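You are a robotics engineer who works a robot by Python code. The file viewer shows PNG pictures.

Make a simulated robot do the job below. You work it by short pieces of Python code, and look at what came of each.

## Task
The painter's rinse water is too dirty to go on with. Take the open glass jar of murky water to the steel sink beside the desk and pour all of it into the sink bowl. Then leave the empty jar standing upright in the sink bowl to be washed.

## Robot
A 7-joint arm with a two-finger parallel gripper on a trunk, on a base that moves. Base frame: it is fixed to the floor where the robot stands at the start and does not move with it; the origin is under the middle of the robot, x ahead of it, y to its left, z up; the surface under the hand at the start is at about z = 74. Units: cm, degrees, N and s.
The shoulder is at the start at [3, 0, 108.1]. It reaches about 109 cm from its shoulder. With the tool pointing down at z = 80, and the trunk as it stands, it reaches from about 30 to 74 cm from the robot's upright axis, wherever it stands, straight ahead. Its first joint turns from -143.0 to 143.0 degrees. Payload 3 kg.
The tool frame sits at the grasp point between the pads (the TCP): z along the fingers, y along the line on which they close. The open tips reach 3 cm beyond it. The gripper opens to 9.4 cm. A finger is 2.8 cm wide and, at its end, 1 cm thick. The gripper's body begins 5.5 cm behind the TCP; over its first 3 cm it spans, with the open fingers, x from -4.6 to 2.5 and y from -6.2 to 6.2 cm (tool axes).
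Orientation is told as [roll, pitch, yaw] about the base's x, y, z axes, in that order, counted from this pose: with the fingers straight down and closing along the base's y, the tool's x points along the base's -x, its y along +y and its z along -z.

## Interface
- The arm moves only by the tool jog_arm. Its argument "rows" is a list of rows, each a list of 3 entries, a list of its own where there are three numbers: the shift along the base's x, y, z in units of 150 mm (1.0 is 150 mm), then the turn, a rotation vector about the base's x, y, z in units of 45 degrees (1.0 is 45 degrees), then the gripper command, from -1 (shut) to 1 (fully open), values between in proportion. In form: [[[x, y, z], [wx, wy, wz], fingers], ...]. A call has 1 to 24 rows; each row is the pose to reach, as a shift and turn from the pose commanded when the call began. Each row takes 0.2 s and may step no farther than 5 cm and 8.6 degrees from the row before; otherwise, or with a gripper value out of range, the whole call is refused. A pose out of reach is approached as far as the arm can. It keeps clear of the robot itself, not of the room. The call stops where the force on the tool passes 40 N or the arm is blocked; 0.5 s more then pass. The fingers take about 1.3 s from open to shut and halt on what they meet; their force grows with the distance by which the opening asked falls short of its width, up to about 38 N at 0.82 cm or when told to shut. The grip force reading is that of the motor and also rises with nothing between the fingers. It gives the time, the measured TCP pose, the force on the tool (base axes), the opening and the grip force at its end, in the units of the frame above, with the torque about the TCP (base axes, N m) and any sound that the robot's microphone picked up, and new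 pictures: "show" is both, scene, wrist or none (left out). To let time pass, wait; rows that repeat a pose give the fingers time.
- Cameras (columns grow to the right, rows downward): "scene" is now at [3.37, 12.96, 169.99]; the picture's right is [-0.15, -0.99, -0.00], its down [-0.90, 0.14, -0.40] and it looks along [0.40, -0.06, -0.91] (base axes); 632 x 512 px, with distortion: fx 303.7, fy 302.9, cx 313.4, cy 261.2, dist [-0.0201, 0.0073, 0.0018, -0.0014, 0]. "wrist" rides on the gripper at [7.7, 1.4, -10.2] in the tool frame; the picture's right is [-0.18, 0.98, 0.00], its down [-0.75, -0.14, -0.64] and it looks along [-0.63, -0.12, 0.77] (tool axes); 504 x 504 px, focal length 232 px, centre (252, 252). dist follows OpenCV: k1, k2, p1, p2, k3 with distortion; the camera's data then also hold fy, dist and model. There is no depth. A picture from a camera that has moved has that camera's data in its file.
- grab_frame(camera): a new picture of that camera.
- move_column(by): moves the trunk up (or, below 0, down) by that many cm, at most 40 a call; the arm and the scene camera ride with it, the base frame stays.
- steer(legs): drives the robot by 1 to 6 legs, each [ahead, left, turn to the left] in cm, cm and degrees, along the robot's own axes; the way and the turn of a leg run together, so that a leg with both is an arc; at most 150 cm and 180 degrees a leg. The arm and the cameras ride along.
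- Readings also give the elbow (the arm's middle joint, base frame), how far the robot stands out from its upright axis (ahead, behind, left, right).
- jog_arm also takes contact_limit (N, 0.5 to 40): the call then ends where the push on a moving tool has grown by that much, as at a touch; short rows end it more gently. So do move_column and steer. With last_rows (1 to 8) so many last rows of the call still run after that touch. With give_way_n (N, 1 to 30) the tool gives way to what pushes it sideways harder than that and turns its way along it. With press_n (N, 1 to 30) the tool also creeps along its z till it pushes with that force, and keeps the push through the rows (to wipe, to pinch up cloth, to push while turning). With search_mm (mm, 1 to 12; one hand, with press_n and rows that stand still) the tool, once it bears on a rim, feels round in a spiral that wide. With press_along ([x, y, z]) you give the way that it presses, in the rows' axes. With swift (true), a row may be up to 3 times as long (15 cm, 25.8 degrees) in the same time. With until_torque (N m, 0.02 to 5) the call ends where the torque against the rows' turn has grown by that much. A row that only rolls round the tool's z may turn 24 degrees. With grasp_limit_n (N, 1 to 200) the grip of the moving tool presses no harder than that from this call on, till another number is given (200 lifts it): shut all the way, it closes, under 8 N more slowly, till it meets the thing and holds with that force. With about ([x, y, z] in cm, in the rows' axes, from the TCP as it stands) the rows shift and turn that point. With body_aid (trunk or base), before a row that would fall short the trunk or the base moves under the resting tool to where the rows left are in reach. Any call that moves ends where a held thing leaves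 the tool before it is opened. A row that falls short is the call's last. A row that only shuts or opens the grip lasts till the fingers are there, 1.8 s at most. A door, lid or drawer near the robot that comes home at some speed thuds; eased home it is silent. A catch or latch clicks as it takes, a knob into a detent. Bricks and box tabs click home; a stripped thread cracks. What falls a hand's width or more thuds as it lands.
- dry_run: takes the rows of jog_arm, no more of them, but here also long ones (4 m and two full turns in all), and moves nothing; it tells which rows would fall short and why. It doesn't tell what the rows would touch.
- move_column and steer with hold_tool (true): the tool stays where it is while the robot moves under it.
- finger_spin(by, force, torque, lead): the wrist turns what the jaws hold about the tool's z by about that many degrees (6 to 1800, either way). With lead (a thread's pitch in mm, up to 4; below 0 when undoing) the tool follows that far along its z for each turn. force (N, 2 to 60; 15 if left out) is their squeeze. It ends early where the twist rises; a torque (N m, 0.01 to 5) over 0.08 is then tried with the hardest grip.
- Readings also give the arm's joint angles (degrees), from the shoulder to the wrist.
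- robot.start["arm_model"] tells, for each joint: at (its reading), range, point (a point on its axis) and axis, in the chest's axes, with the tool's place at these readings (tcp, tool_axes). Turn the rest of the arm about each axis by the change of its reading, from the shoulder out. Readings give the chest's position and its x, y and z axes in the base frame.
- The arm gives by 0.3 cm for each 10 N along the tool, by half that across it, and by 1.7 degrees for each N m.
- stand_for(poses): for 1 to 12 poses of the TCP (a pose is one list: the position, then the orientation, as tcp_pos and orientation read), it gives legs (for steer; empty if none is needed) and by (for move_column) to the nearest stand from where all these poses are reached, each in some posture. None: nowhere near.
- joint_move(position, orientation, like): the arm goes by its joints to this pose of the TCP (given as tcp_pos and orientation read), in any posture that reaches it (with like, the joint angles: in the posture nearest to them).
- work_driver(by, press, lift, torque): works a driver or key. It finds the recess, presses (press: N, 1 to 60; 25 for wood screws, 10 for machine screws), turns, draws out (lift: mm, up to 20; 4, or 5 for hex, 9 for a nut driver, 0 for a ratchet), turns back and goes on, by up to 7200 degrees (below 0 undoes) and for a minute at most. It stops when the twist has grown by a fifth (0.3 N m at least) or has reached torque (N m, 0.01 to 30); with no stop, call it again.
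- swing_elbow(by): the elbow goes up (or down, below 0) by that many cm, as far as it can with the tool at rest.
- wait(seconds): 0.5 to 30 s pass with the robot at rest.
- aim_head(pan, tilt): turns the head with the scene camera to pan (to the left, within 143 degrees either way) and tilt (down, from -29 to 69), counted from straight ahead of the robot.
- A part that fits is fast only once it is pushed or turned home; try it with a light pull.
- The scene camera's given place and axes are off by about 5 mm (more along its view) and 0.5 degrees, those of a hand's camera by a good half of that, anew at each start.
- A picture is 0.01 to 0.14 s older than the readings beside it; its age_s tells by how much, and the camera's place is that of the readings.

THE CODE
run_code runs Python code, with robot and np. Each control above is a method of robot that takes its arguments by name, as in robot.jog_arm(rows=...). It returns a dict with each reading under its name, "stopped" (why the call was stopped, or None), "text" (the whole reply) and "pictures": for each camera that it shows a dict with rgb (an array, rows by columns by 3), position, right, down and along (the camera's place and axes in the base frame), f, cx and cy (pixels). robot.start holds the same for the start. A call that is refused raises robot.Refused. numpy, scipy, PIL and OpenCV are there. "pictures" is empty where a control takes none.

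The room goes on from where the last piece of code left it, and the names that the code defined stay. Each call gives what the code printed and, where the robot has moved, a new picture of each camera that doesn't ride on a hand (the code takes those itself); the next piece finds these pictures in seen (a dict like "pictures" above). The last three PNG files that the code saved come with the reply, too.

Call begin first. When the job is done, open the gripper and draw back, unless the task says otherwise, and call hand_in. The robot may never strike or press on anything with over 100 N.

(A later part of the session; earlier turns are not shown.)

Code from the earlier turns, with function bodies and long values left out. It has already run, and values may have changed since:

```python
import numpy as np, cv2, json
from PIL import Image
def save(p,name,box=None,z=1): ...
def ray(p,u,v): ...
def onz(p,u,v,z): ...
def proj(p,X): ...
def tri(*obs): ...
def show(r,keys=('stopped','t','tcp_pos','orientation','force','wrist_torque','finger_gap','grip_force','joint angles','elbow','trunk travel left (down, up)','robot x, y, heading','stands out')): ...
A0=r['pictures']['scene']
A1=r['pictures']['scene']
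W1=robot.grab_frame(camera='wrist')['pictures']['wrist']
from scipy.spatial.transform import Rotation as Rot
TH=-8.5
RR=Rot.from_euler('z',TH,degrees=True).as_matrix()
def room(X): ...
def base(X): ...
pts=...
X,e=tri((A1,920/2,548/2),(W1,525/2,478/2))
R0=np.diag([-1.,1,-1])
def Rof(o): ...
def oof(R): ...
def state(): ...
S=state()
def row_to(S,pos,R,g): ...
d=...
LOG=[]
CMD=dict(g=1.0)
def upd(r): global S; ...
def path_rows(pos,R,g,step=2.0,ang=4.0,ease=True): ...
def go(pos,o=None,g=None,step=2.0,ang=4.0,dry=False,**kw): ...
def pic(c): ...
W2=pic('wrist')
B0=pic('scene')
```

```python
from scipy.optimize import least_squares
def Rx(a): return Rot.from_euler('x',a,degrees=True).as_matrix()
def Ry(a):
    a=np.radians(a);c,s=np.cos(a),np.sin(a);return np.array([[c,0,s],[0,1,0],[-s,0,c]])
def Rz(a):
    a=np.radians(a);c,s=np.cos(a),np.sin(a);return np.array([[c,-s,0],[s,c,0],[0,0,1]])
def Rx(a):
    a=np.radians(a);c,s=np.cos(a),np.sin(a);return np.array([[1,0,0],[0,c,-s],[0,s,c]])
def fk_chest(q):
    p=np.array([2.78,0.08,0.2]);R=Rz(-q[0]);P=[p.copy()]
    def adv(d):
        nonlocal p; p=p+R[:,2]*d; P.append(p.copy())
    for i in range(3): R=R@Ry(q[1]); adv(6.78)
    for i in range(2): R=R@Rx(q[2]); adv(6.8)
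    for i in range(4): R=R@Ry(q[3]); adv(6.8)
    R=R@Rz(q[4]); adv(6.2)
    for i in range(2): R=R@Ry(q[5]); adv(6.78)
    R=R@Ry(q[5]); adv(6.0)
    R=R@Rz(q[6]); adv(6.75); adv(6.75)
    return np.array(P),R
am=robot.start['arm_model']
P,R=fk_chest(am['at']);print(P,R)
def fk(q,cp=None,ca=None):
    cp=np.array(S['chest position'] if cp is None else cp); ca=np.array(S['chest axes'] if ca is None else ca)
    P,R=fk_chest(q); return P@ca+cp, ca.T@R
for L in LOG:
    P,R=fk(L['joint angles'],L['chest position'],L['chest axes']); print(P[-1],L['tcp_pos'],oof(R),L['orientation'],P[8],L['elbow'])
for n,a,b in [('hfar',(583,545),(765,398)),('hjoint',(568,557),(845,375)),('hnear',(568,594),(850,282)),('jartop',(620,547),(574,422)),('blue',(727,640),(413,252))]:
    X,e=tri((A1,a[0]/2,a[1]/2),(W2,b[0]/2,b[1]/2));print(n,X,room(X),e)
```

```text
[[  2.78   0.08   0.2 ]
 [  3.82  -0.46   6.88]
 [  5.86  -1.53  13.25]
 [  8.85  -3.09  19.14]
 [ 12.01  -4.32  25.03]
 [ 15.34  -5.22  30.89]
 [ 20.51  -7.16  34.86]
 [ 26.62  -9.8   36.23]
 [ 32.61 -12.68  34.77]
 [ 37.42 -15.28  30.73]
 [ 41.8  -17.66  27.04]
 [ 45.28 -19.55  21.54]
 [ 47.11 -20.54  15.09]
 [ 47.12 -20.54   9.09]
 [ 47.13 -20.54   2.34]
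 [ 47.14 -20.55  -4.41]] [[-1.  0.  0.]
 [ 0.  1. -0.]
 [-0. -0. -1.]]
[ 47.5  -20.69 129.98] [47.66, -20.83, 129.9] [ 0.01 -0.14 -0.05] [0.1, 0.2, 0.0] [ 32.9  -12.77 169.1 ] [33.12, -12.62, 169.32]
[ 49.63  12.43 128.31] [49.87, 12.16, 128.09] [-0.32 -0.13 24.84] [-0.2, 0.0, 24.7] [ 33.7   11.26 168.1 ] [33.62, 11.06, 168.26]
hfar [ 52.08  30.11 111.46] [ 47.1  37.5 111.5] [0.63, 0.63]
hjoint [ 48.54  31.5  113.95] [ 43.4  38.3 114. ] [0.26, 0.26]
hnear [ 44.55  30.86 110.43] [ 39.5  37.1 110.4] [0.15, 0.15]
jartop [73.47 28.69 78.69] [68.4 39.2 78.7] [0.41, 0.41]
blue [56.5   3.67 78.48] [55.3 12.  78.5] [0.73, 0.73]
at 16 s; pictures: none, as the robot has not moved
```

```python
OBS=dict(holder=([44,30.8,110],[52.3,30.1,111.5],3),goose1=([48.5,31.5,114],[34,31,112],2),goose2=([34,31,112],[23.5,24.2,85],2),
lampbase=([56,-10,76],[56,-10,79],6),lampneck=([56,-10,82],[63.8,-19,105],2),lamphead=([54,-21,107.6],[64,-22,107.7],5))
def segd(P,a,b):
    a=np.array(a,float);b=np.array(b,float);t=np.clip((P-a)@(b-a)/((b-a)@(b-a)),0,1);return np.linalg.norm(P-(a+t[:,None]*(b-a)),axis=1)
def clear(q=None,cp=None,ca=None):
    P,R=fk(S['joint angles'] if q is None else q,cp,ca)
    P=np.vstack([P[:-1],(P[:-2]+P[1:-1])/2])
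    return {n:round(float((segd(P,a,b)-r-6.5).min()),1) for n,(a,b,r) in OBS.items()}
print(clear())
go([50,7,128],[0,0,35])
r=upd(robot.move_column(by=-18)); show(r); print(clear())
go([56,14,100],[0,-10,40]); print(clear())
W3=pic('wrist'); save(W3,'a.png',None,2)
B1=pic('scene'); save(B1,'b.png',None,2)
```

```text
{'holder': 20.1, 'goose1': 19.9, 'goose2': 24.9, 'lampbase': 48.2, 'lampneck': 37.3, 'lamphead': 32.0}
{'stopped': None, 't': 17.4, 'tcp_pos': [50.02, 6.92, 128.02], 'orientation': [0.3, -0.2, 35.5], 'force': [0.0, 0.2, -0.6], 'wrist_torque': [0.01, 0.01, 0.01], 'finger_gap': 9.42, 'grip_force': 0.1, 'joint angles': [-4.8, 9.5, -4.4, 25.8, 10.9, 16.0, -33.6], 'elbow': [34.42, 5.84, 168.62], 'trunk travel left (down, up)': [-35.3, 3.7], 'robot x, y, heading': [0.03, 0.13, -0.1], 'stands out': [55.2, 26.5, 23.7, 23.5]}
{"joints allow a turn about the tool's z of": [230.0, -170.0]}
{'stopped': None, 't': 20.3, 'tcp_pos': [50.01, 6.99, 109.89], 'orientation': [0.3, -0.2, 35.4], 'force': [-1.3, 0.1, 0.1], 'wrist_torque': [0.01, 0.03, 0.03], 'finger_gap': 9.42, 'grip_force': 0.0, 'joint angles': [-3.8, 9.6, -5.7, 25.8, 14.1, 16.0, -35.4], 'elbow': [34.38, 6.45, 150.87], 'trunk travel left (down, up)': [-17.3, 21.7], 'robot x, y, heading': [0.03, 0.13, -0.1], 'stands out': [55.1, 26.5, 23.8, 23.5]}
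{'holder': 14.3, 'goose1': 16.1, 'goose2': 20.5, 'lampbase': 29.4, 'lampneck': 23.2, 'lamphead': 18.3}
{'stopped': None, 't': 23.0, 'tcp_pos': [55.95, 13.96, 100.18], 'orientation': [-0.3, -9.7, 39.8], 'force': [0.0, 0.2, 0.0], 'wrist_torque': [0.03, 0.0, 0.01], 'finger_gap': 9.42, 'grip_force': 0.2, 'joint angles': [-11.0, 14.8, -2.1, 24.8, 15.1, 9.4, -38.5], 'elbow': [40.38, 8.79, 142.6], 'trunk travel left (down, up)': [-17.3, 21.7], 'robot x, y, heading': [0.04, 0.13, -0.1], 'stands out': [61.1, 26.5, 23.8, 23.5]}
{"joints allow a turn about the tool's z of": [230.0, -160.0]}
{'holder': 7.7, 'goose1': 11.0, 'goose2': 18.4, 'lampbase': 23.8, 'lampneck': 22.8, 'lamphead': 22.7}
at 23 s; pictures: scene, a.png, b.png
```

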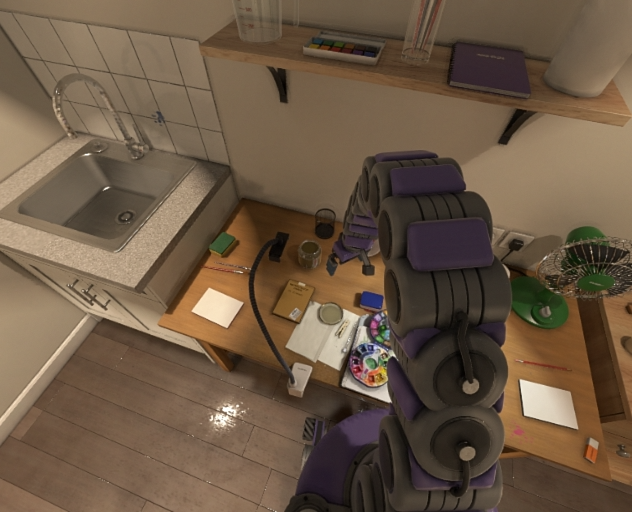

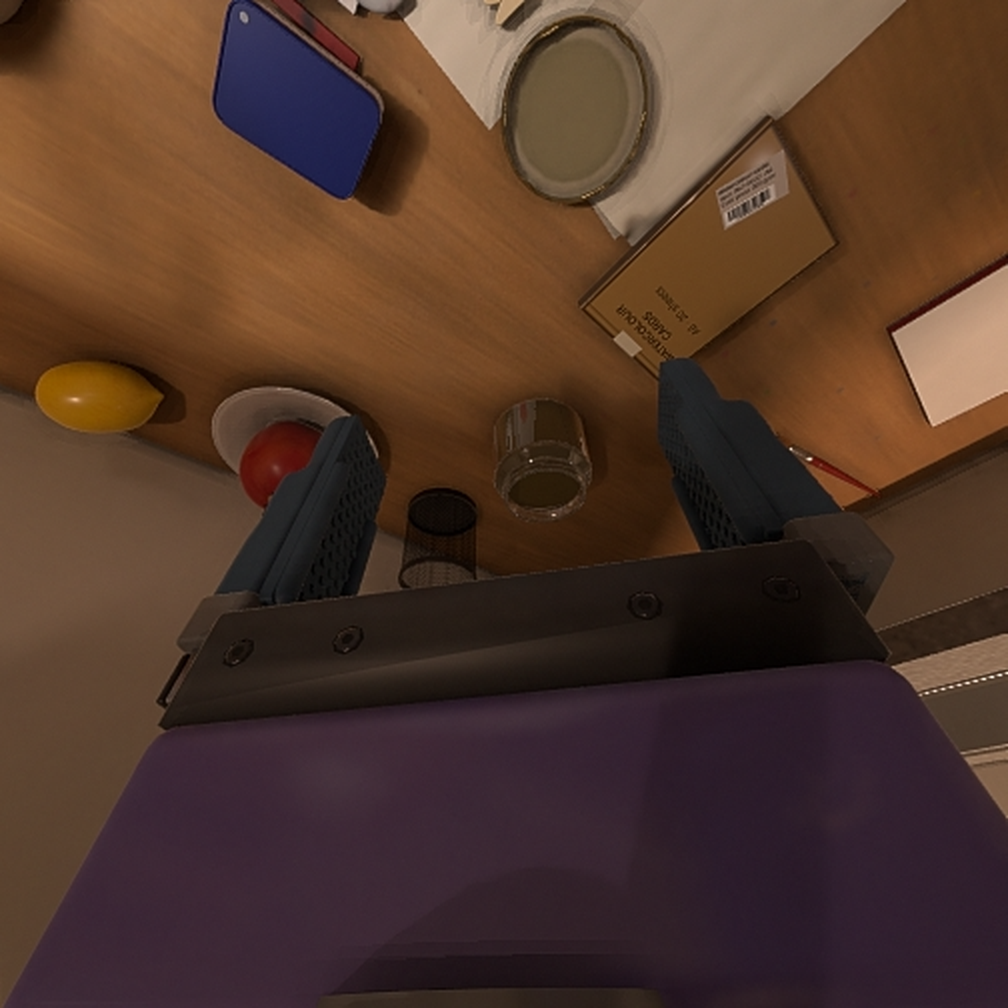

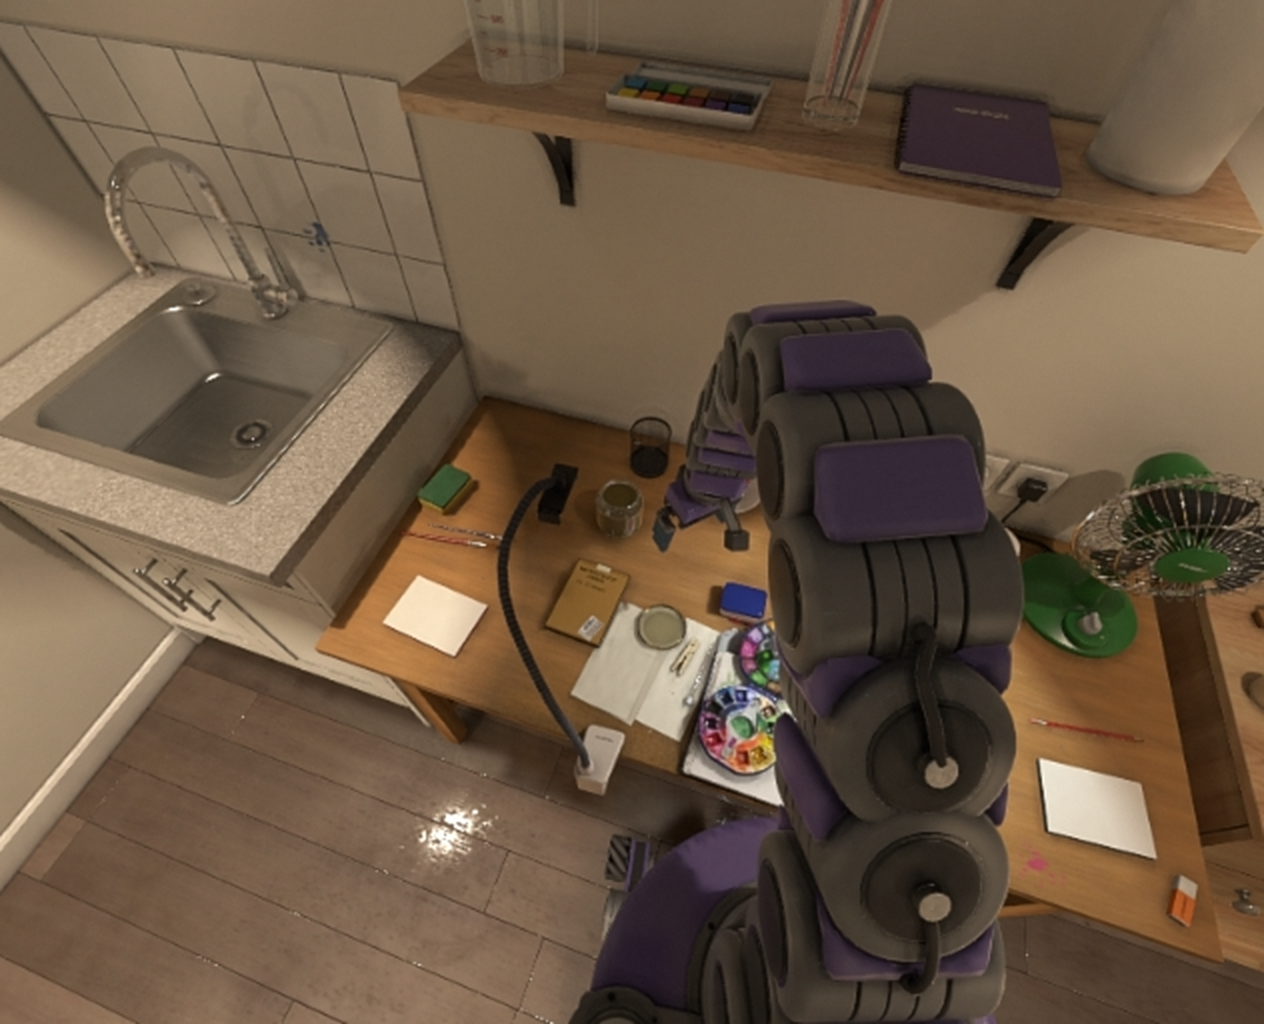

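```python
go([65,21.5,90],[0,-15,40]); print(clear())
W4=pic('wrist'); save(W4,'a.png',(172,130,352,310),6)
save(W3,'b.png',(220,170,320,290),8)
go([63.5,20.5,82],[0,-25,40]); print(clear())
W5=pic('wrist'); save(W5,'c.png',(172,130,352,310),6)
```

```text
{'stopped': None, 't': 25.8, 'tcp_pos': [65.02, 21.36, 89.95], 'orientation': [0.0, -15.0, 40.1], 'force': [-0.7, -0.3, 0.4], 'wrist_torque': [0.02, 0.01, 0.01], 'finger_gap': 9.42, 'grip_force': 0.1, 'joint angles': [-13.4, 22.7, -2.9, 17.7, 16.3, 9.3, -34.7], 'elbow': [46.88, 13.12, 130.96], 'trunk travel left (down, up)': [-17.3, 21.7], 'robot x, y, heading': [0.04, 0.13, -0.1], 'stands out': [70.2, 26.5, 27.2, 23.5]}
{"joints allow a turn about the tool's z of": [200.0, -130.0]}
{'holder': 4.8, 'goose1': 8.9, 'goose2': 18.6, 'lampbase': 23.3, 'lampneck': 25.7, 'lamphead': 27.5}
{'stopped': None, 't': 28.3, 'tcp_pos': [63.39, 20.73, 82.07], 'orientation': [0.2, -25.3, 39.7], 'force': [-0.6, -0.5, -0.5], 'wrist_torque': [0.03, 0.0, 0.0], 'finger_gap': 9.42, 'grip_force': 0.1, 'joint angles': [-42.2, 25.1, 24.4, 17.8, 34.8, 4.4, -80.1], 'elbow': [44.58, 11.04, 123.47], 'trunk travel left (down, up)': [-17.3, 21.7], 'robot x, y, heading': [0.03, 0.13, -0.1], 'stands out': [68.9, 26.5, 26.7, 23.5]}
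{"joints allow a turn about the tool's z of": [280.0, -100.0]}
{'holder': 7.5, 'goose1': 10.6, 'goose2': 15.8, 'lampbase': 18.3, 'lampneck': 21.3, 'lamphead': 22.6}
at 28 s; pictures: scene, a.png, b.png, c.png
```

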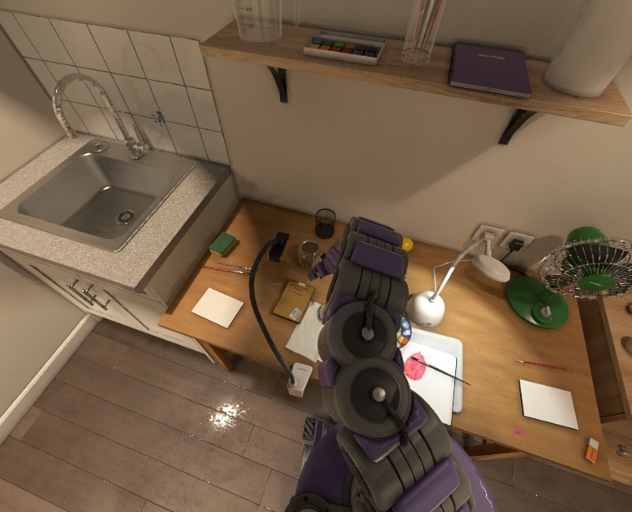

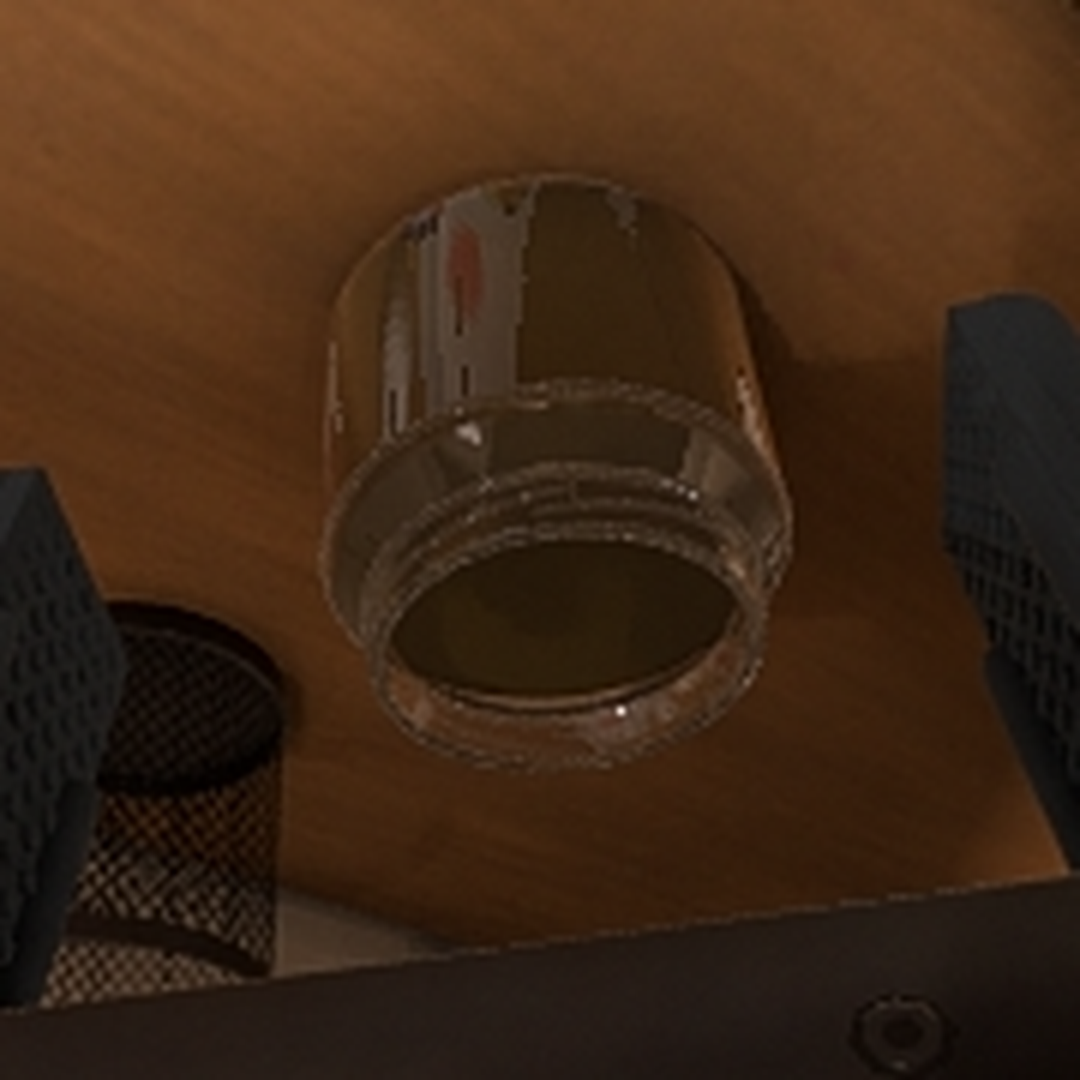

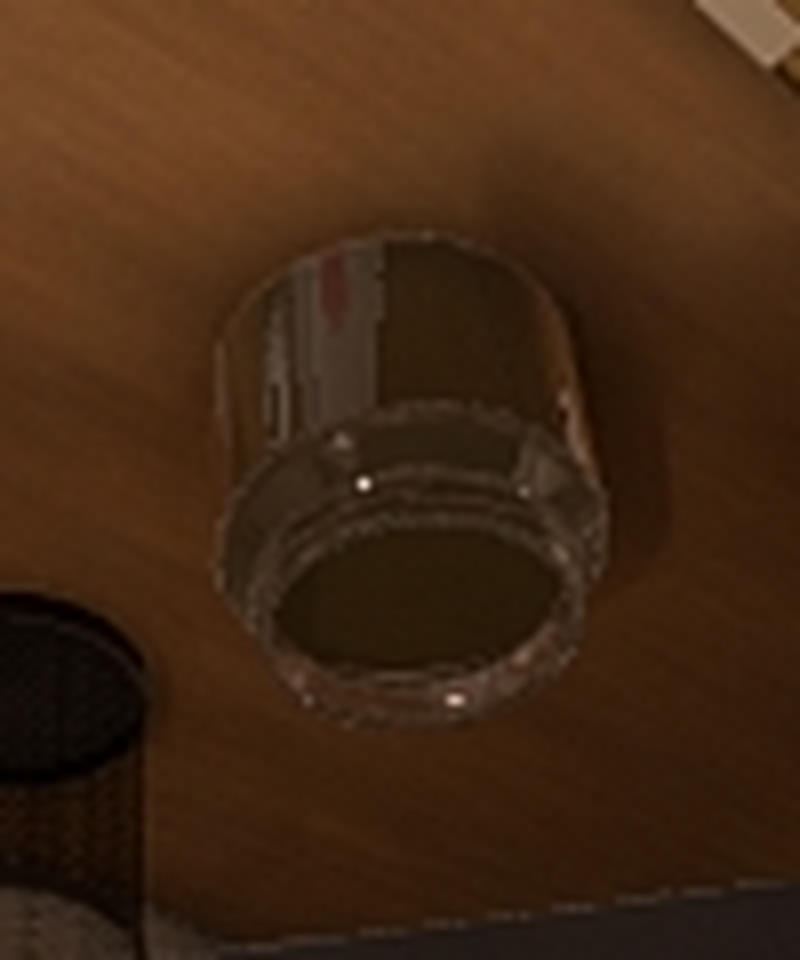

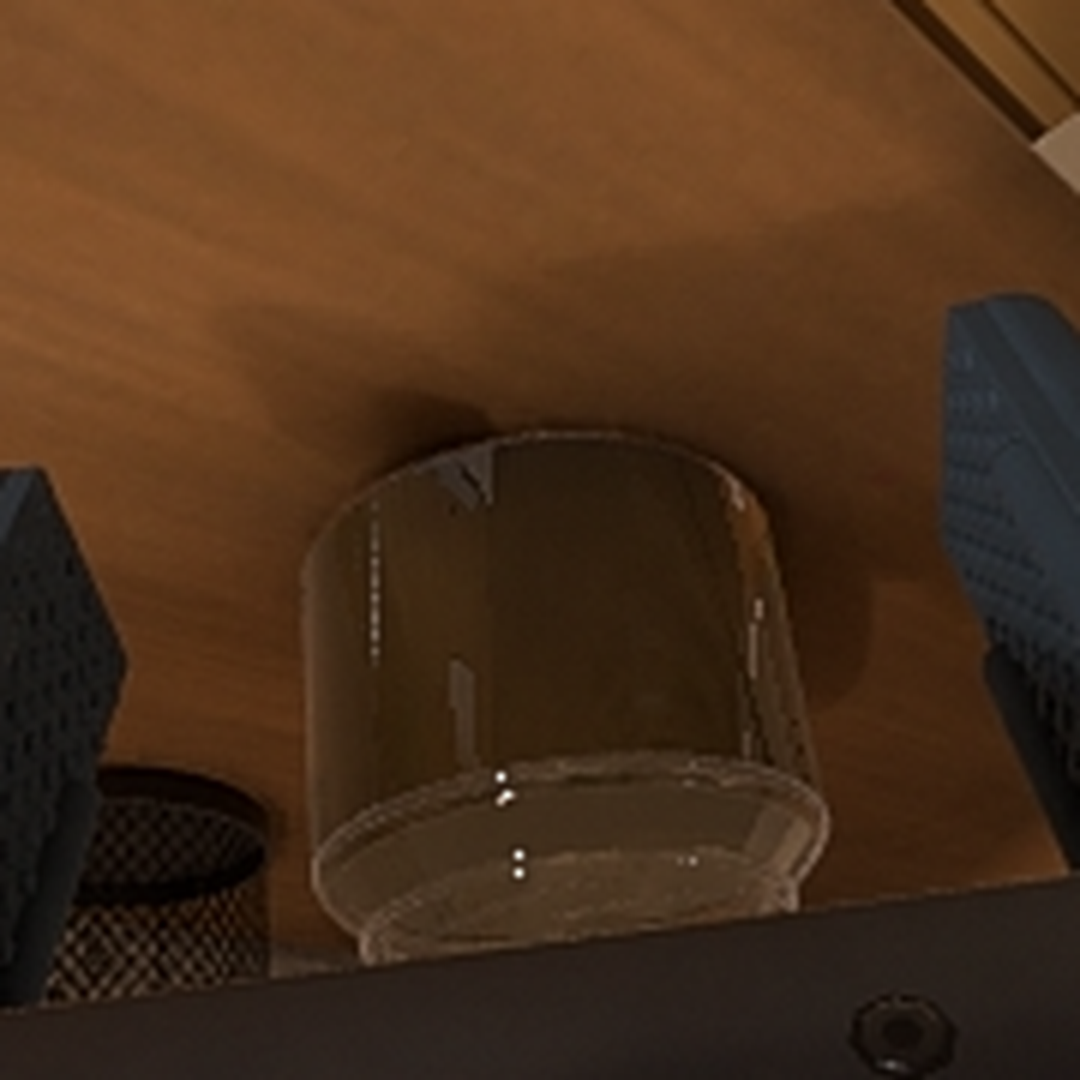

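```python
def c6(L): return [(172+(u+.5)/6-.5,130+(v+.5)/6-.5) for u,v in L]
def c8(L): return [(220+(u+.5)/8-.5,170+(v+.5)/8-.5) for u,v in L]
D=dict(bot=[(W4,c6([(550,173),(450,195),(370,255),(650,197),(715,258)])),(W5,c6([(580,430),(450,452),(340,515),(700,457),(755,500)])),(W3,c8([(410,234),(300,262),(520,262)]))],
sh=[(W4,c6([(570,385),(450,405),(350,480),(322,560),(700,410),(775,480),(793,535)])),(W5,c6([(620,757),(480,772),(370,812),(312,875),(750,762),(830,820)])),(W3,c8([(430,403),(300,440),(217,560),(550,440),(608,530)]))],
rim=[(W4,c6([(560,770),(440,750),(368,660),(690,735),(765,635),(570,522),(450,550),(700,545)])),(W3,c8([(410,730),(300,700),(258,625),(530,695),(585,605),(430,513)]))])
def circ(c,z,r,n=360):
    a=np.linspace(0,2*np.pi,n);return np.stack([c[0]+r*np.cos(a),c[1]+r*np.sin(a),np.full(n,z)],1)
def res(x):
    out=[]
    for k,(z,r) in dict(bot=(x[6],x[2]),sh=(x[3],x[2]),rim=(x[4],x[5])).items():
        for p,L in D[k]:
            C=proj(p,circ(x[:2],z,r,2000))
            out+=[np.linalg.norm(C-np.array(u),axis=1).min() for u in L]
    return out
f=least_squares(res,[72,28.5,3.7,80,83,3,74.2],diff_step=1e-3);print(f.x,np.round(f.fun,1))
J=f.x
def overlay(p,curves,name,box=None,z=4):
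    box=box or (0,0,p['rgb'].shape[1],p['rgb'].shape[0])
    im=np.array(Image.fromarray(p['rgb']).crop(box).resize(((box[2]-box[0])*z,(box[3]-box[1])*z),Image.LANCZOS))
    for C in curves:
        U=(proj(p,C)-box[:2]+.5)*z-.5
        cv2.polylines(im,[U.round().astype(np.int32)],False,(0,255,0),1)
    Image.fromarray(im).save(name)
cs=[circ(J,J[6],J[2]),circ(J,J[3],J[2]),circ(J,J[4],J[5])]
overlay(W4,cs,'a.png',(172,130,352,310),5);overlay(A0,cs,'b.png',(280,225,340,285),12)
```

```text
[72.28 27.81  4.36 79.84 82.19  3.55 74.09] [0.3 0.2 0.6 0.  0.6 0.3 0.3 0.7 0.3 0.3 0.6 0.6 0.8 0.9 0.1 0.2 0.2 0.7
 0.5 1.  0.2 0.3 0.  0.4 0.7 0.5 0.7 0.3 0.7 0.3 0.2 0.4 0.3 0.2 0.5 0.2
 0.5 0.1 0.3 0.3 0.2 0.6 0.5 0.3 0.4]
at 28 s; pictures: a.png, b.png
```

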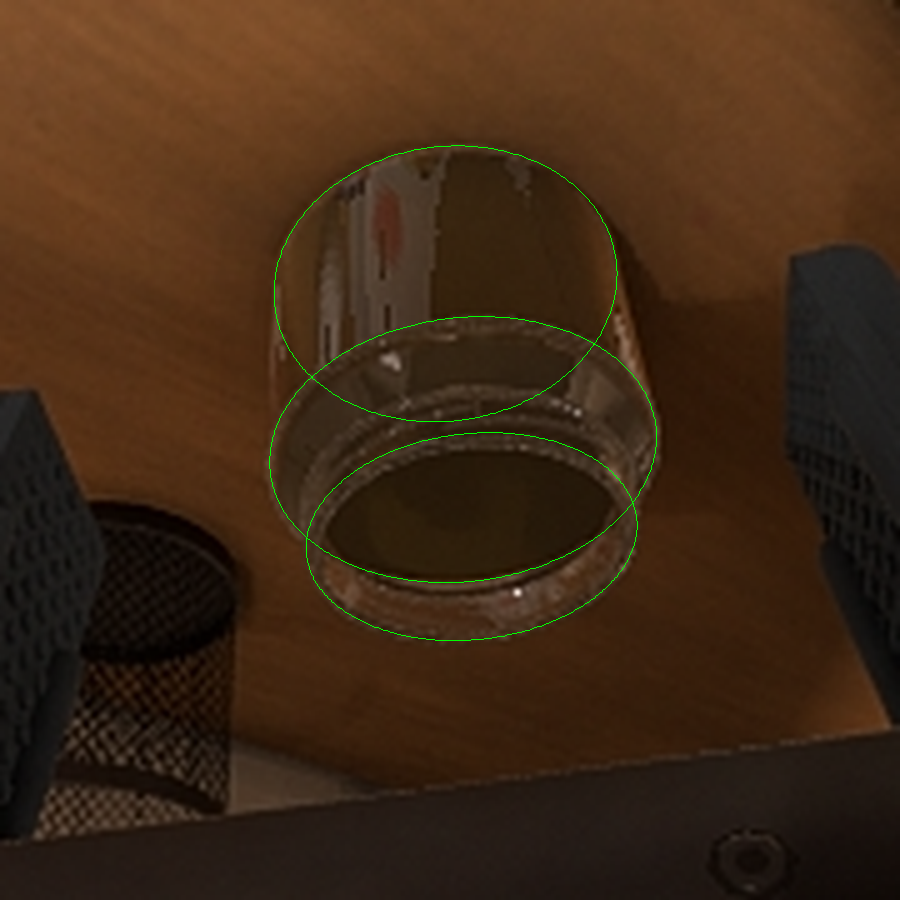

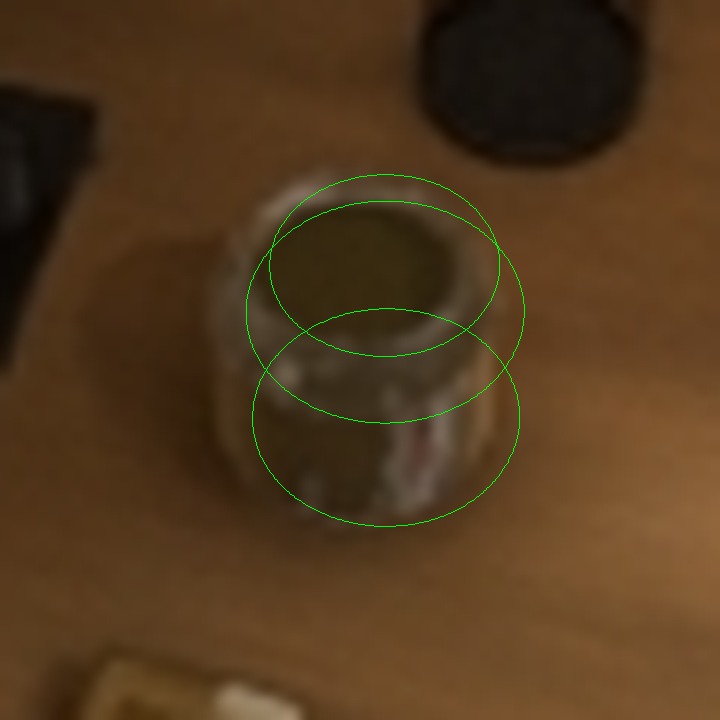

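```python
Rt=Rof(S['orientation']);T=np.array(S['tcp_pos'])
WT=dict(W5); WT['position']=(W5['position']-T)@Rt
for k in('right','down','along'): WT[k]=W5[k]@Rt
print({k:WT[k] for k in('position','right','down','along')})
im=W5['rgb'].astype(float); im=(255*(im/255)**0.55).astype(np.uint8)
Wg=dict(W5);Wg['rgb']=im
save(Wg,'a.png',(90,165,430,345),4)
```

```text
{'position': array([  7.7 ,   1.36, -10.08]), 'right': array([-0.18,  0.98, -0.  ]), 'down': array([-0.75, -0.14, -0.64]), 'along': array([-0.63, -0.12,  0.77])}
at 28 s; pictures: a.png
```

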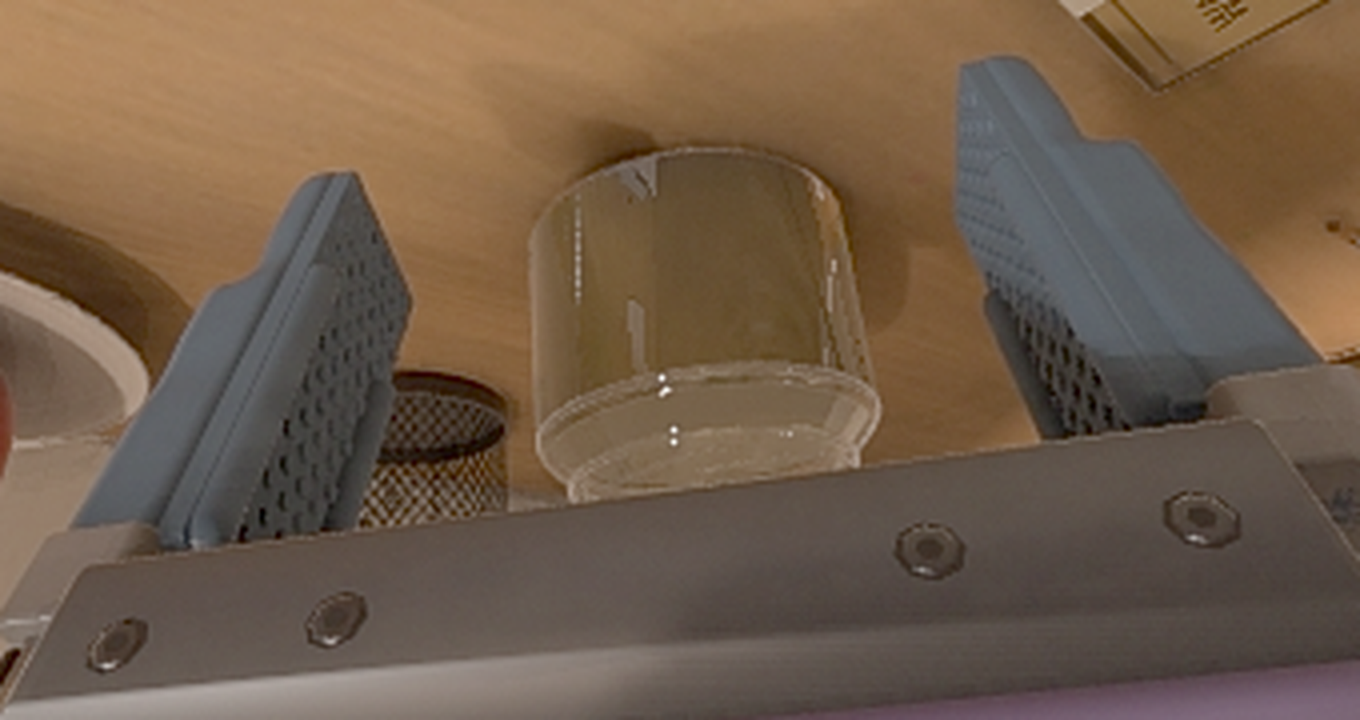

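```python
def c4(u,v): return (90+(u+.5)/4-.5,165+(v+.5)/4-.5)
for n,(u,v) in dict(Lnear=(356,172),Rnear=(961,66),Lfar=(412,300),Rfar=(955,215)).items():
    print(n,onz(WT,*c4(u,v),3.0), onz(WT,*c4(u,v),2.8))
for n,(u,v) in dict(s1=(118,645),s4=(1202,518),s2=(337,618),s3=(930,550),cL=(85,568),cR=(1258,420)).items():
    o,d=ray(WT,*c4(u,v)); print(n,o+d*(2.5-o[0])/d[0])
```

```text
Lnear [ 1.41 -4.51  3.  ] [ 1.5  -4.42  2.8 ]
Rnear [1.42 4.86 3.  ] [1.52 4.8  2.8 ]
Lfar [-1.17 -4.51  3.  ] [-1.03 -4.42  2.8 ]
Rfar [-1.16  4.83  3.  ] [-1.02  4.78  2.8 ]
s1 [ 2.5  -3.56 -6.25]
s4 [ 2.5   3.99 -6.23]
s2 [ 2.5  -1.86 -6.23]
s3 [ 2.5   2.28 -6.24]
cL [ 2.5  -4.22 -5.47]
cR [ 2.5   4.69 -5.47]
at 28 s; pictures: none, as the robot has not moved
```

```python
LIM=np.array(am['range'])
def ik(pos,R,q0,j3=None,cp=None,ca=None,w=0.02):
    q0=np.array(q0,float)
    def f(q):
        P,Rq=fk(q,cp,ca)
        e=[*(P[-1]-pos),*(Rot.from_matrix(Rq@R.T).as_rotvec(degrees=True)*0.5)]
        e+=[(q[2]-j3)*0.5] if j3 is not None else list((q-q0)*w*np.array([1,3,2,4,1,3,1])*0.1)
        return e
    s=least_squares(f,np.clip(q0,LIM[:,0]+.01,LIM[:,1]-.01),bounds=(LIM[:,0],LIM[:,1]));return s.x,float(np.linalg.norm(s.fun[:6]))
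Rg=Rof([0,-50,40]); JC=np.array([J[0],J[1],77.55])-0.2*Rg[:,1]
G=JC-1.0*Rg[:,2]; print(G)
for back in (8,0):
  for j3 in (-10,0,10,24):
    for q0 in ([-15,25,0,18,-30,-8,20],[-15,25,0,18,90,8,-90]):
        q,e=ik(G-back*Rg[:,2],Rg,q0,j3);print(back,q.round(0),round(e,2),clear(q))
```

```text
[71.82 27.16 78.19]
8 [ -1.  26. -10.  21. -28. -13.  13.] 0.0 {'holder': 11.0, 'goose1': 13.2, 'goose2': 17.1, 'lampbase': 16.5, 'lampneck': 18.6, 'lamphead': 19.7}
8 [  -1.   26.  -10.   21.  152.   13. -167.] 0.0 {'holder': 11.0, 'goose1': 13.2, 'goose2': 17.1, 'lampbase': 16.5, 'lampneck': 18.6, 'lamphead': 19.7}
8 [-11.  26.   0.  22. -36. -13.  10.] 0.0 {'holder': 11.1, 'goose1': 13.5, 'goose2': 17.5, 'lampbase': 16.5, 'lampneck': 18.6, 'lamphead': 19.6}
8 [ -11.   26.   -0.   22.  144.   13. -170.] 0.0 {'holder': 11.1, 'goose1': 13.5, 'goose2': 17.5, 'lampbase': 16.5, 'lampneck': 18.6, 'lamphead': 19.6}
8 [-22.  26.  10.  21. -45. -12.  10.] 0.0 {'holder': 11.4, 'goose1': 13.8, 'goose2': 17.6, 'lampbase': 16.5, 'lampneck': 18.6, 'lamphead': 19.4}
8 [ -22.   26.   10.   21.  135.   12. -170.] 0.0 {'holder': 11.4, 'goose1': 13.8, 'goose2': 17.6, 'lampbase': 16.5, 'lampneck': 18.6, 'lamphead': 19.4}
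8 [-38.  27.  24.  19. -64. -11.  18.] 0.0 {'holder': 11.4, 'goose1': 13.6, 'goose2': 16.7, 'lampbase': 16.5, 'lampneck': 18.6, 'lamphead': 19.6}
8 [ -38.   27.   24.   19.  116.   11. -162.] 0.0 {'holder': 11.4, 'goose1': 13.6, 'goose2': 16.7, 'lampbase': 16.5, 'lampneck': 18.6, 'lamphead': 19.6}
0 [ -1.  32. -10.  14. -34.  -8.  18.] 0.0 {'holder': 9.5, 'goose1': 12.3, 'goose2': 16.2, 'lampbase': 17.4, 'lampneck': 19.7, 'lamphead': 21.0}
0 [  -1.   32.  -10.   14.  146.    8. -162.] 0.0 {'holder': 9.5, 'goose1': 12.3, 'goose2': 16.2, 'lampbase': 17.4, 'lampneck': 19.7, 'lamphead': 21.0}
0 [-15.  31.  -0.  15. -43. -10.  23.] 0.0 {'holder': 8.4, 'goose1': 11.0, 'goose2': 14.7, 'lampbase': 17.5, 'lampneck': 19.9, 'lamphead': 22.3}
0 [ -15.   31.   -0.   15.  137.   10. -157.] 0.0 {'holder': 8.4, 'goose1': 11.0, 'goose2': 14.7, 'lampbase': 17.5, 'lampneck': 19.9, 'lamphead': 22.3}
0 [-28.  31.  10.  15. -55. -10.  31.] 0.0 {'holder': 7.4, 'goose1': 9.7, 'goose2': 12.6, 'lampbase': 17.6, 'lampneck': 20.0, 'lamphead': 23.3}
0 [ -28.   31.   10.   15.  125.   10. -149.] 0.0 {'holder': 7.4, 'goose1': 9.7, 'goose2': 12.6, 'lampbase': 17.6, 'lampneck': 20.0, 'lamphead': 23.3}
0 [-51.  34.  24.  11. -75. -12.  55.] 0.0 {'holder': 5.4, 'goose1': 6.6, 'goose2': 7.0, 'lampbase': 17.7, 'lampneck': 20.2, 'lamphead': 24.9}
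0 [ -51.   34.   24.   11.  105.   12. -125.] 0.0 {'holder': 5.4, 'goose1': 6.6, 'goose2': 7.0, 'lampbase': 17.7, 'lampneck': 20.2, 'lamphead': 24.9}
at 28 s; pictures: none, as the robot has not moved
```

```python
go([58,13,91],[0,-25,38]); print(clear())
Pa=G-14*Rg[:,2]+[0,0,4]
qa,e=ik(Pa,Rg,[-11,26,0,22,-36,-13,10],0);print(Pa,qa,e)
q0=np.array(S['joint angles'])
for t in np.linspace(0,1,7):
    q=q0+(qa-q0)*t;P,R=fk(q);print(P[-1],oof(R),clear(q))
```

```text
{'stopped': None, 't': 30.8, 'tcp_pos': [58.17, 12.96, 91.1], 'orientation': [0.0, -24.8, 38.4], 'force': [-0.1, 0.2, 0.9], 'wrist_torque': [-0.01, 0.02, 0.0], 'finger_gap': 9.42, 'grip_force': 0.0, 'joint angles': [-19.3, 18.0, 17.8, 26.4, 26.9, -0.4, -79.1], 'elbow': [42.85, 0.63, 132.99], 'trunk travel left (down, up)': [-17.3, 21.7], 'robot x, y, heading': [0.03, 0.13, -0.1], 'stands out': [63.6, 26.5, 23.8, 23.5]}
{"joints allow a turn about the tool's z of": [340.0, -250.0]}
{'holder': 12.7, 'goose1': 15.9, 'goose2': 20.5, 'lampbase': 15.4, 'lampneck': 16.9, 'lamphead': 16.9}
[63.61 20.27 91.19] [ -8.83  21.26  -0.    26.71 -36.1  -14.11   7.11] 4.223414006356119e-11
[57.7  12.94 91.07] [  0.01 -24.85  38.49] {'holder': 12.7, 'goose1': 15.9, 'goose2': 20.5, 'lampbase': 15.4, 'lampneck': 16.9, 'lamphead': 16.9}
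[59.84 10.58 90.5 ] [ -7.25 -25.18  38.77] {'holder': 13.5, 'goose1': 16.6, 'goose2': 20.9, 'lampbase': 13.7, 'lampneck': 14.9, 'lamphead': 16.6}
[62.19  9.67 90.58] [-12.89 -28.33  39.76] {'holder': 13.7, 'goose1': 16.6, 'goose2': 20.8, 'lampbase': 13.3, 'lampneck': 14.3, 'lamphead': 16.5}
[64.24 10.39 90.97] [-16.01 -33.46  41.45] {'holder': 13.6, 'goose1': 16.5, 'goose2': 20.6, 'lampbase': 13.9, 'lampneck': 14.9, 'lamphead': 16.8}
[65.46 12.64 91.33] [-15.67 -39.59  43.08] {'holder': 13.0, 'goose1': 16.1, 'goose2': 20.0, 'lampbase': 15.3, 'lampneck': 16.6, 'lamphead': 17.1}
[65.36 16.11 91.43] [-10.72 -45.59  43.18] {'holder': 12.2, 'goose1': 15.5, 'goose2': 19.4, 'lampbase': 17.2, 'lampneck': 18.4, 'lamphead': 17.6}
[63.61 20.27 91.19] [ -0. -50.  40.] {'holder': 11.0, 'goose1': 14.9, 'goose2': 18.7, 'lampbase': 19.0, 'lampneck': 19.7, 'lamphead': 18.1}
at 31 s; pictures: scene
```

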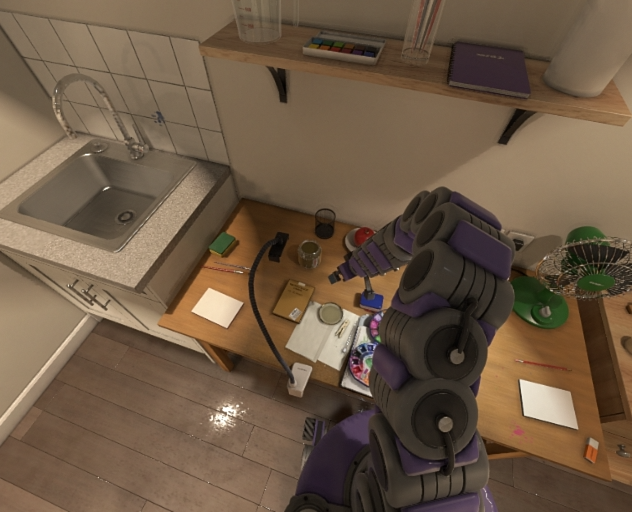

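```python
def rows_from(poses,g):
    return [row_to(S,p,R,g) for p,R in poses]
poses=[]
P00,R00=fk(q0);off=np.array(S['tcp_pos'])-P00[-1]
for t in np.arange(1,21)/20:
    P,R=fk(q0+(qa-q0)*t);poses.append((P[-1]+off*(1-t),R))
r=upd(robot.jog_arm(rows=rows_from(poses,1)));show(r);print(clear())
go(G-8*Rg[:,2],Rg,step=1.5);print(clear())
W6=pic('wrist');Wg=dict(W6);Wg['rgb']=(255*(W6['rgb']/255)**0.55).astype(np.uint8)
overlay(Wg,cs,'a.png',(90,125,430,345),4)
```

```text
{'stopped': None, 't': 35.4, 'tcp_pos': [63.51, 20.17, 91.13], 'orientation': [-0.2, -50.0, 39.9], 'force': [-0.1, -0.1, -0.2], 'wrist_torque': [-0.01, 0.0, 0.0], 'finger_gap': 9.42, 'grip_force': 0.0, 'joint angles': [-29.0, 20.5, 26.9, 25.2, -54.0, -9.1, -10.5], 'elbow': [42.82, 0.82, 126.7], 'trunk travel left (down, up)': [-17.3, 21.7], 'robot x, y, heading': [0.03, 0.13, -0.1], 'stands out': [69.6, 26.5, 26.7, 23.5]}
{"joints allow a turn about the tool's z of": [180.0, -210.0]}
{'holder': 10.7, 'goose1': 14.7, 'goose2': 18.6, 'lampbase': 19.1, 'lampneck': 20.0, 'lamphead': 16.9}
{'stopped': None, 't': 37.7, 'tcp_pos': [67.11, 23.16, 83.07], 'orientation': [0.2, -50.0, 39.9], 'force': [-0.9, 0.2, 0.6], 'wrist_torque': [0.02, 0.0, 0.02], 'finger_gap': 9.42, 'grip_force': 0.0, 'joint angles': [-30.5, 26.4, 17.8, 20.8, -54.1, -11.8, 11.5], 'elbow': [45.76, 8.32, 120.17], 'trunk travel left (down, up)': [-17.3, 21.7], 'robot x, y, heading': [0.03, 0.13, -0.1], 'stands out': [73.2, 26.5, 29.7, 23.5]}
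{"joints allow a turn about the tool's z of": [160.0, -210.0]}
{'holder': 11.5, 'goose1': 13.8, 'goose2': 17.3, 'lampbase': 16.7, 'lampneck': 18.7, 'lamphead': 19.5}
at 38 s; pictures: scene, a.png
```

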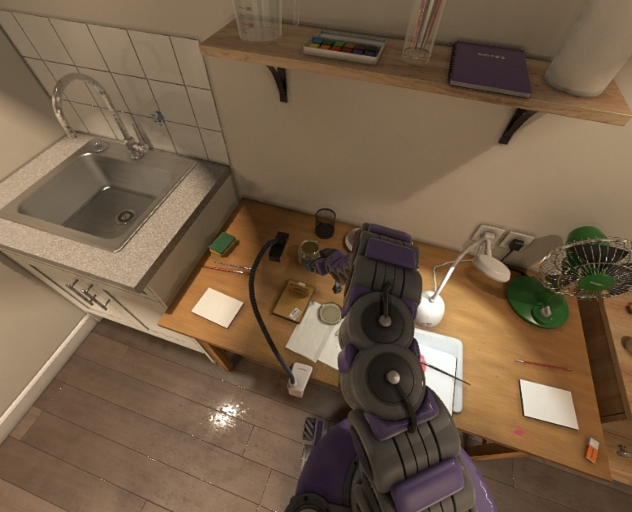

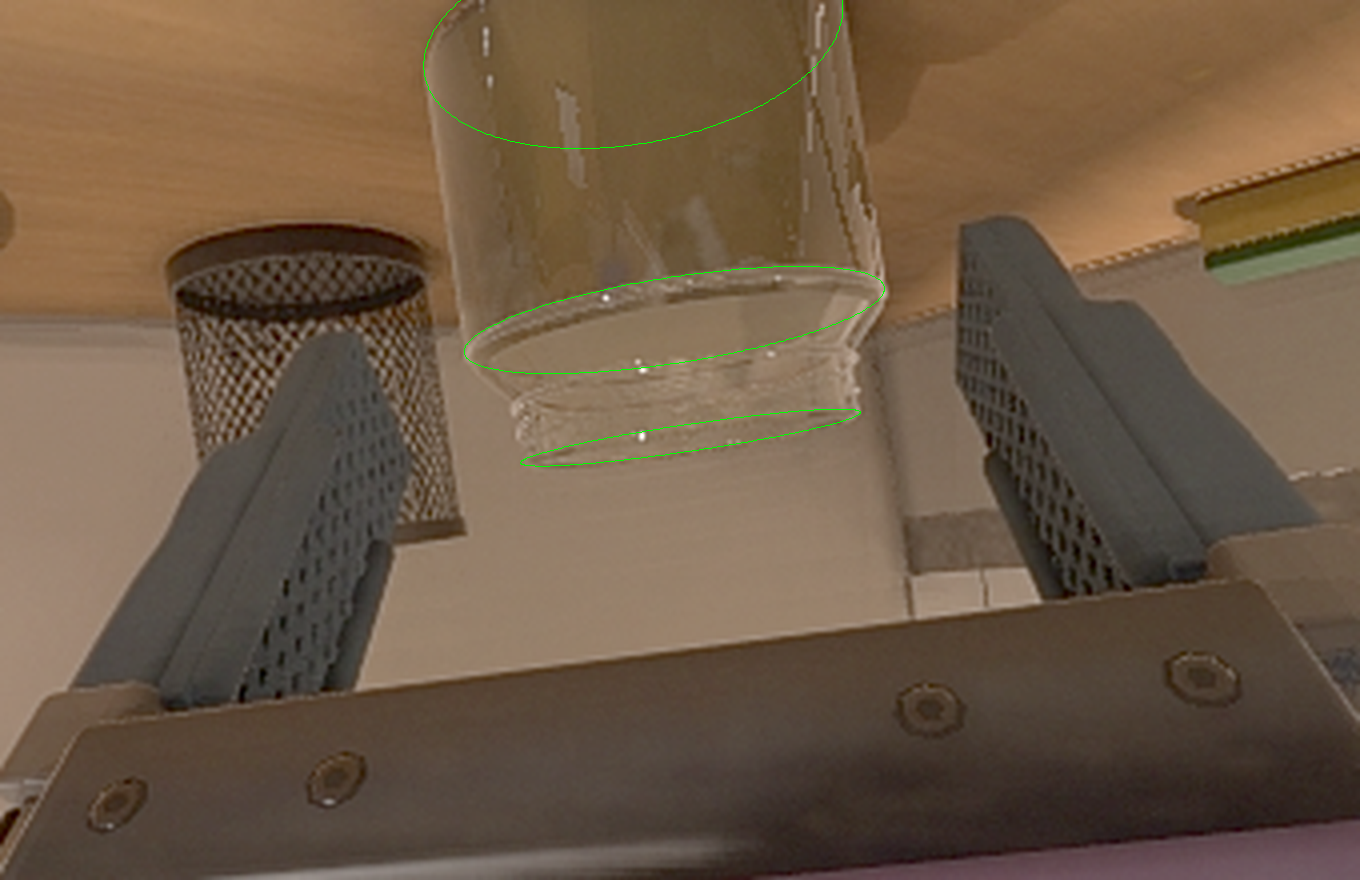

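```python
def gam(p,g=0.55):
    q=dict(p);q['rgb']=(255*(p['rgb']/255)**g).astype(np.uint8);return q
def jar_in_tool(): return (np.array([J[0],J[1],77.55])-S['tcp_pos'])@Rof(S['orientation'])
print(jar_in_tool())
go(G-4.5*Rg[:,2],Rg,step=0.8,contact_limit=4);print(clear(),jar_in_tool())
W7=pic('wrist');overlay(gam(W7),cs,'a.png',(90,85,430,345),4)
```

```text
[-0.24  0.22  8.87]
{'stopped': None, 't': 39.8, 'tcp_pos': [69.24, 25.14, 81.3], 'orientation': [0.2, -50.2, 40.0], 'force': [-0.6, -0.8, -1.2], 'wrist_torque': [0.0, -0.01, -0.04], 'finger_gap': 9.42, 'grip_force': 0.1, 'joint angles': [-29.8, 28.3, 14.1, 18.6, -53.0, -11.5, 18.8], 'elbow': [46.39, 10.84, 117.56], 'trunk travel left (down, up)': [-17.3, 21.7], 'robot x, y, heading': [0.04, 0.13, -0.1], 'stands out': [75.3, 26.5, 31.5, 23.5]}
{"joints allow a turn about the tool's z of": [150.0, -230.0]}
{'holder': 9.5, 'goose1': 11.8, 'goose2': 15.5, 'lampbase': 17.1, 'lampneck': 19.5, 'lamphead': 21.3} [0.29 0.07 5.51]
at 40 s; pictures: scene, a.png
```

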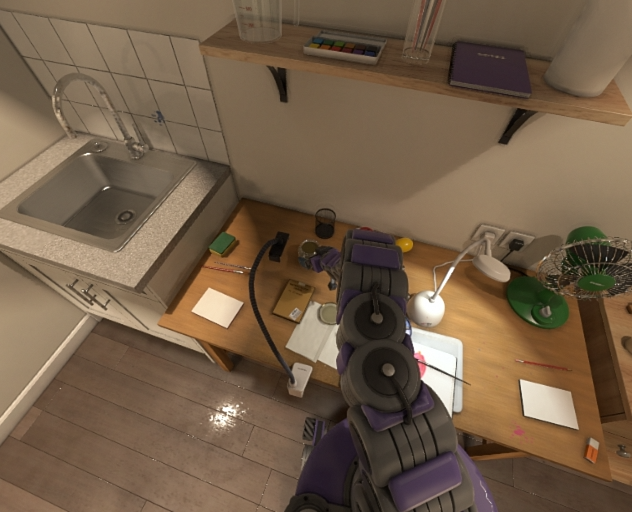

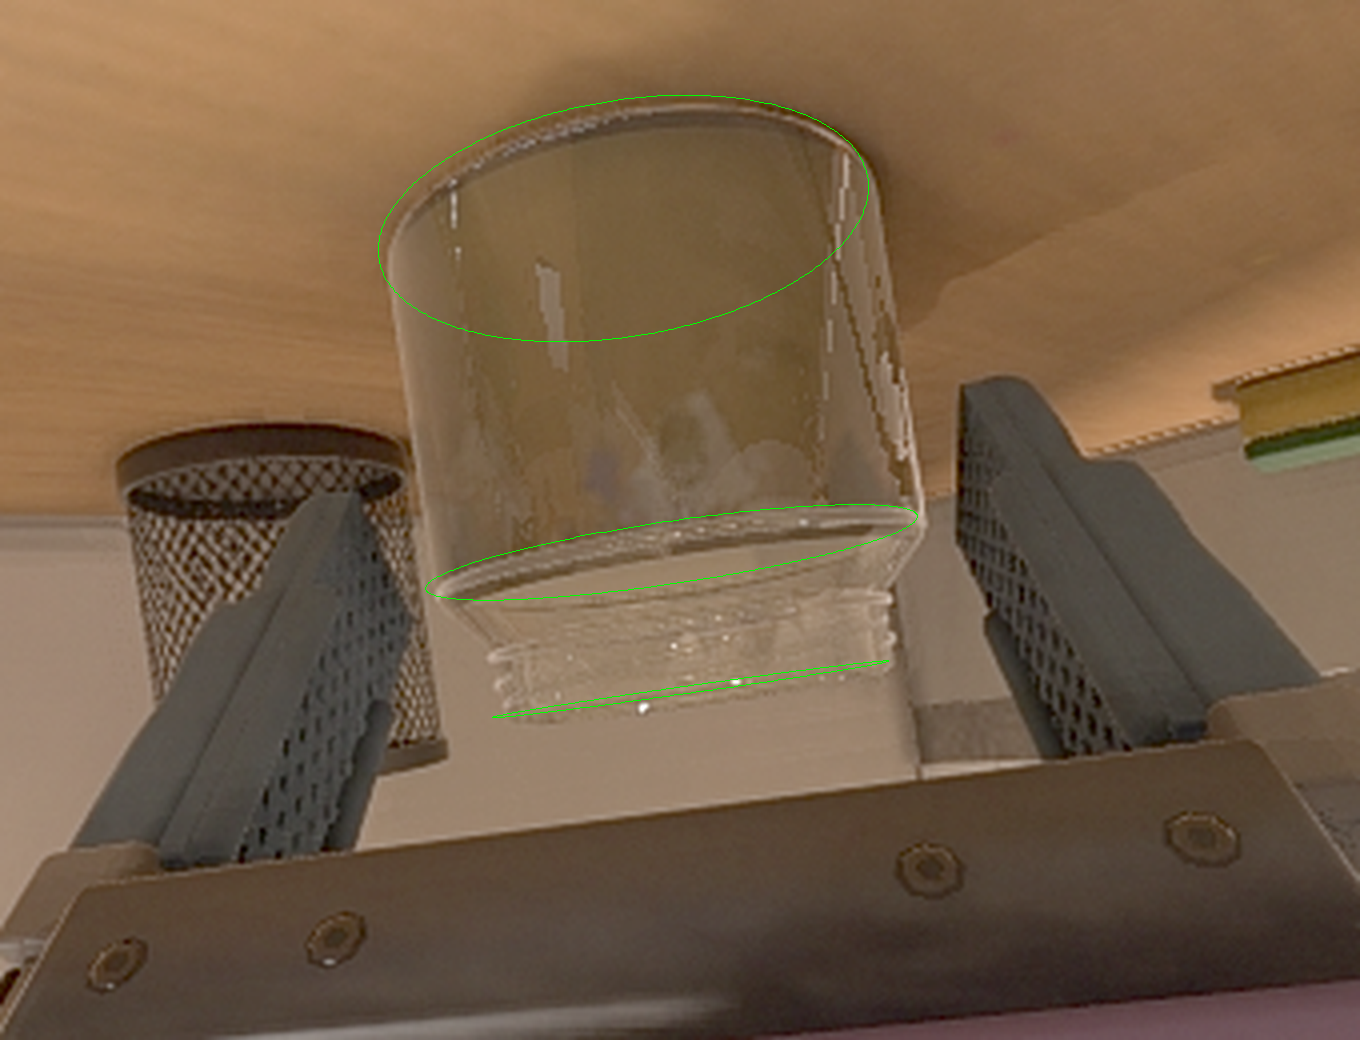

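```python
go(np.array(S['tcp_pos'])+4.4*Rg[:,2]+0.05*Rg[:,1]+0.1*Rg[:,0],None,step=0.6,contact_limit=4);print(clear(),jar_in_tool())
W8=pic('wrist');overlay(gam(W8),cs,'a.png',(90,85,430,345),4)
```

```text
{'stopped': None, 't': 42.6, 'tcp_pos': [71.92, 27.26, 78.41], 'orientation': [0.2, -50.2, 40.0], 'force': [-0.2, 0.5, 0.1], 'wrist_torque': [-0.01, 0.0, -0.01], 'finger_gap': 9.42, 'grip_force': 0.1, 'joint angles': [-26.8, 31.0, 9.1, 15.3, -52.6, -10.4, 27.7], 'elbow': [47.23, 13.12, 113.68], 'trunk travel left (down, up)': [-17.3, 21.7], 'robot x, y, heading': [0.03, 0.13, -0.1], 'stands out': [77.9, 26.5, 33.6, 23.5]}
{"joints allow a turn about the tool's z of": [210.0, -240.0]}
{'holder': 7.7, 'goose1': 9.9, 'goose2': 13.1, 'lampbase': 17.6, 'lampneck': 20.0, 'lamphead': 23.1} [0.26 0.19 1.03]
at 43 s; pictures: scene, a.png
```

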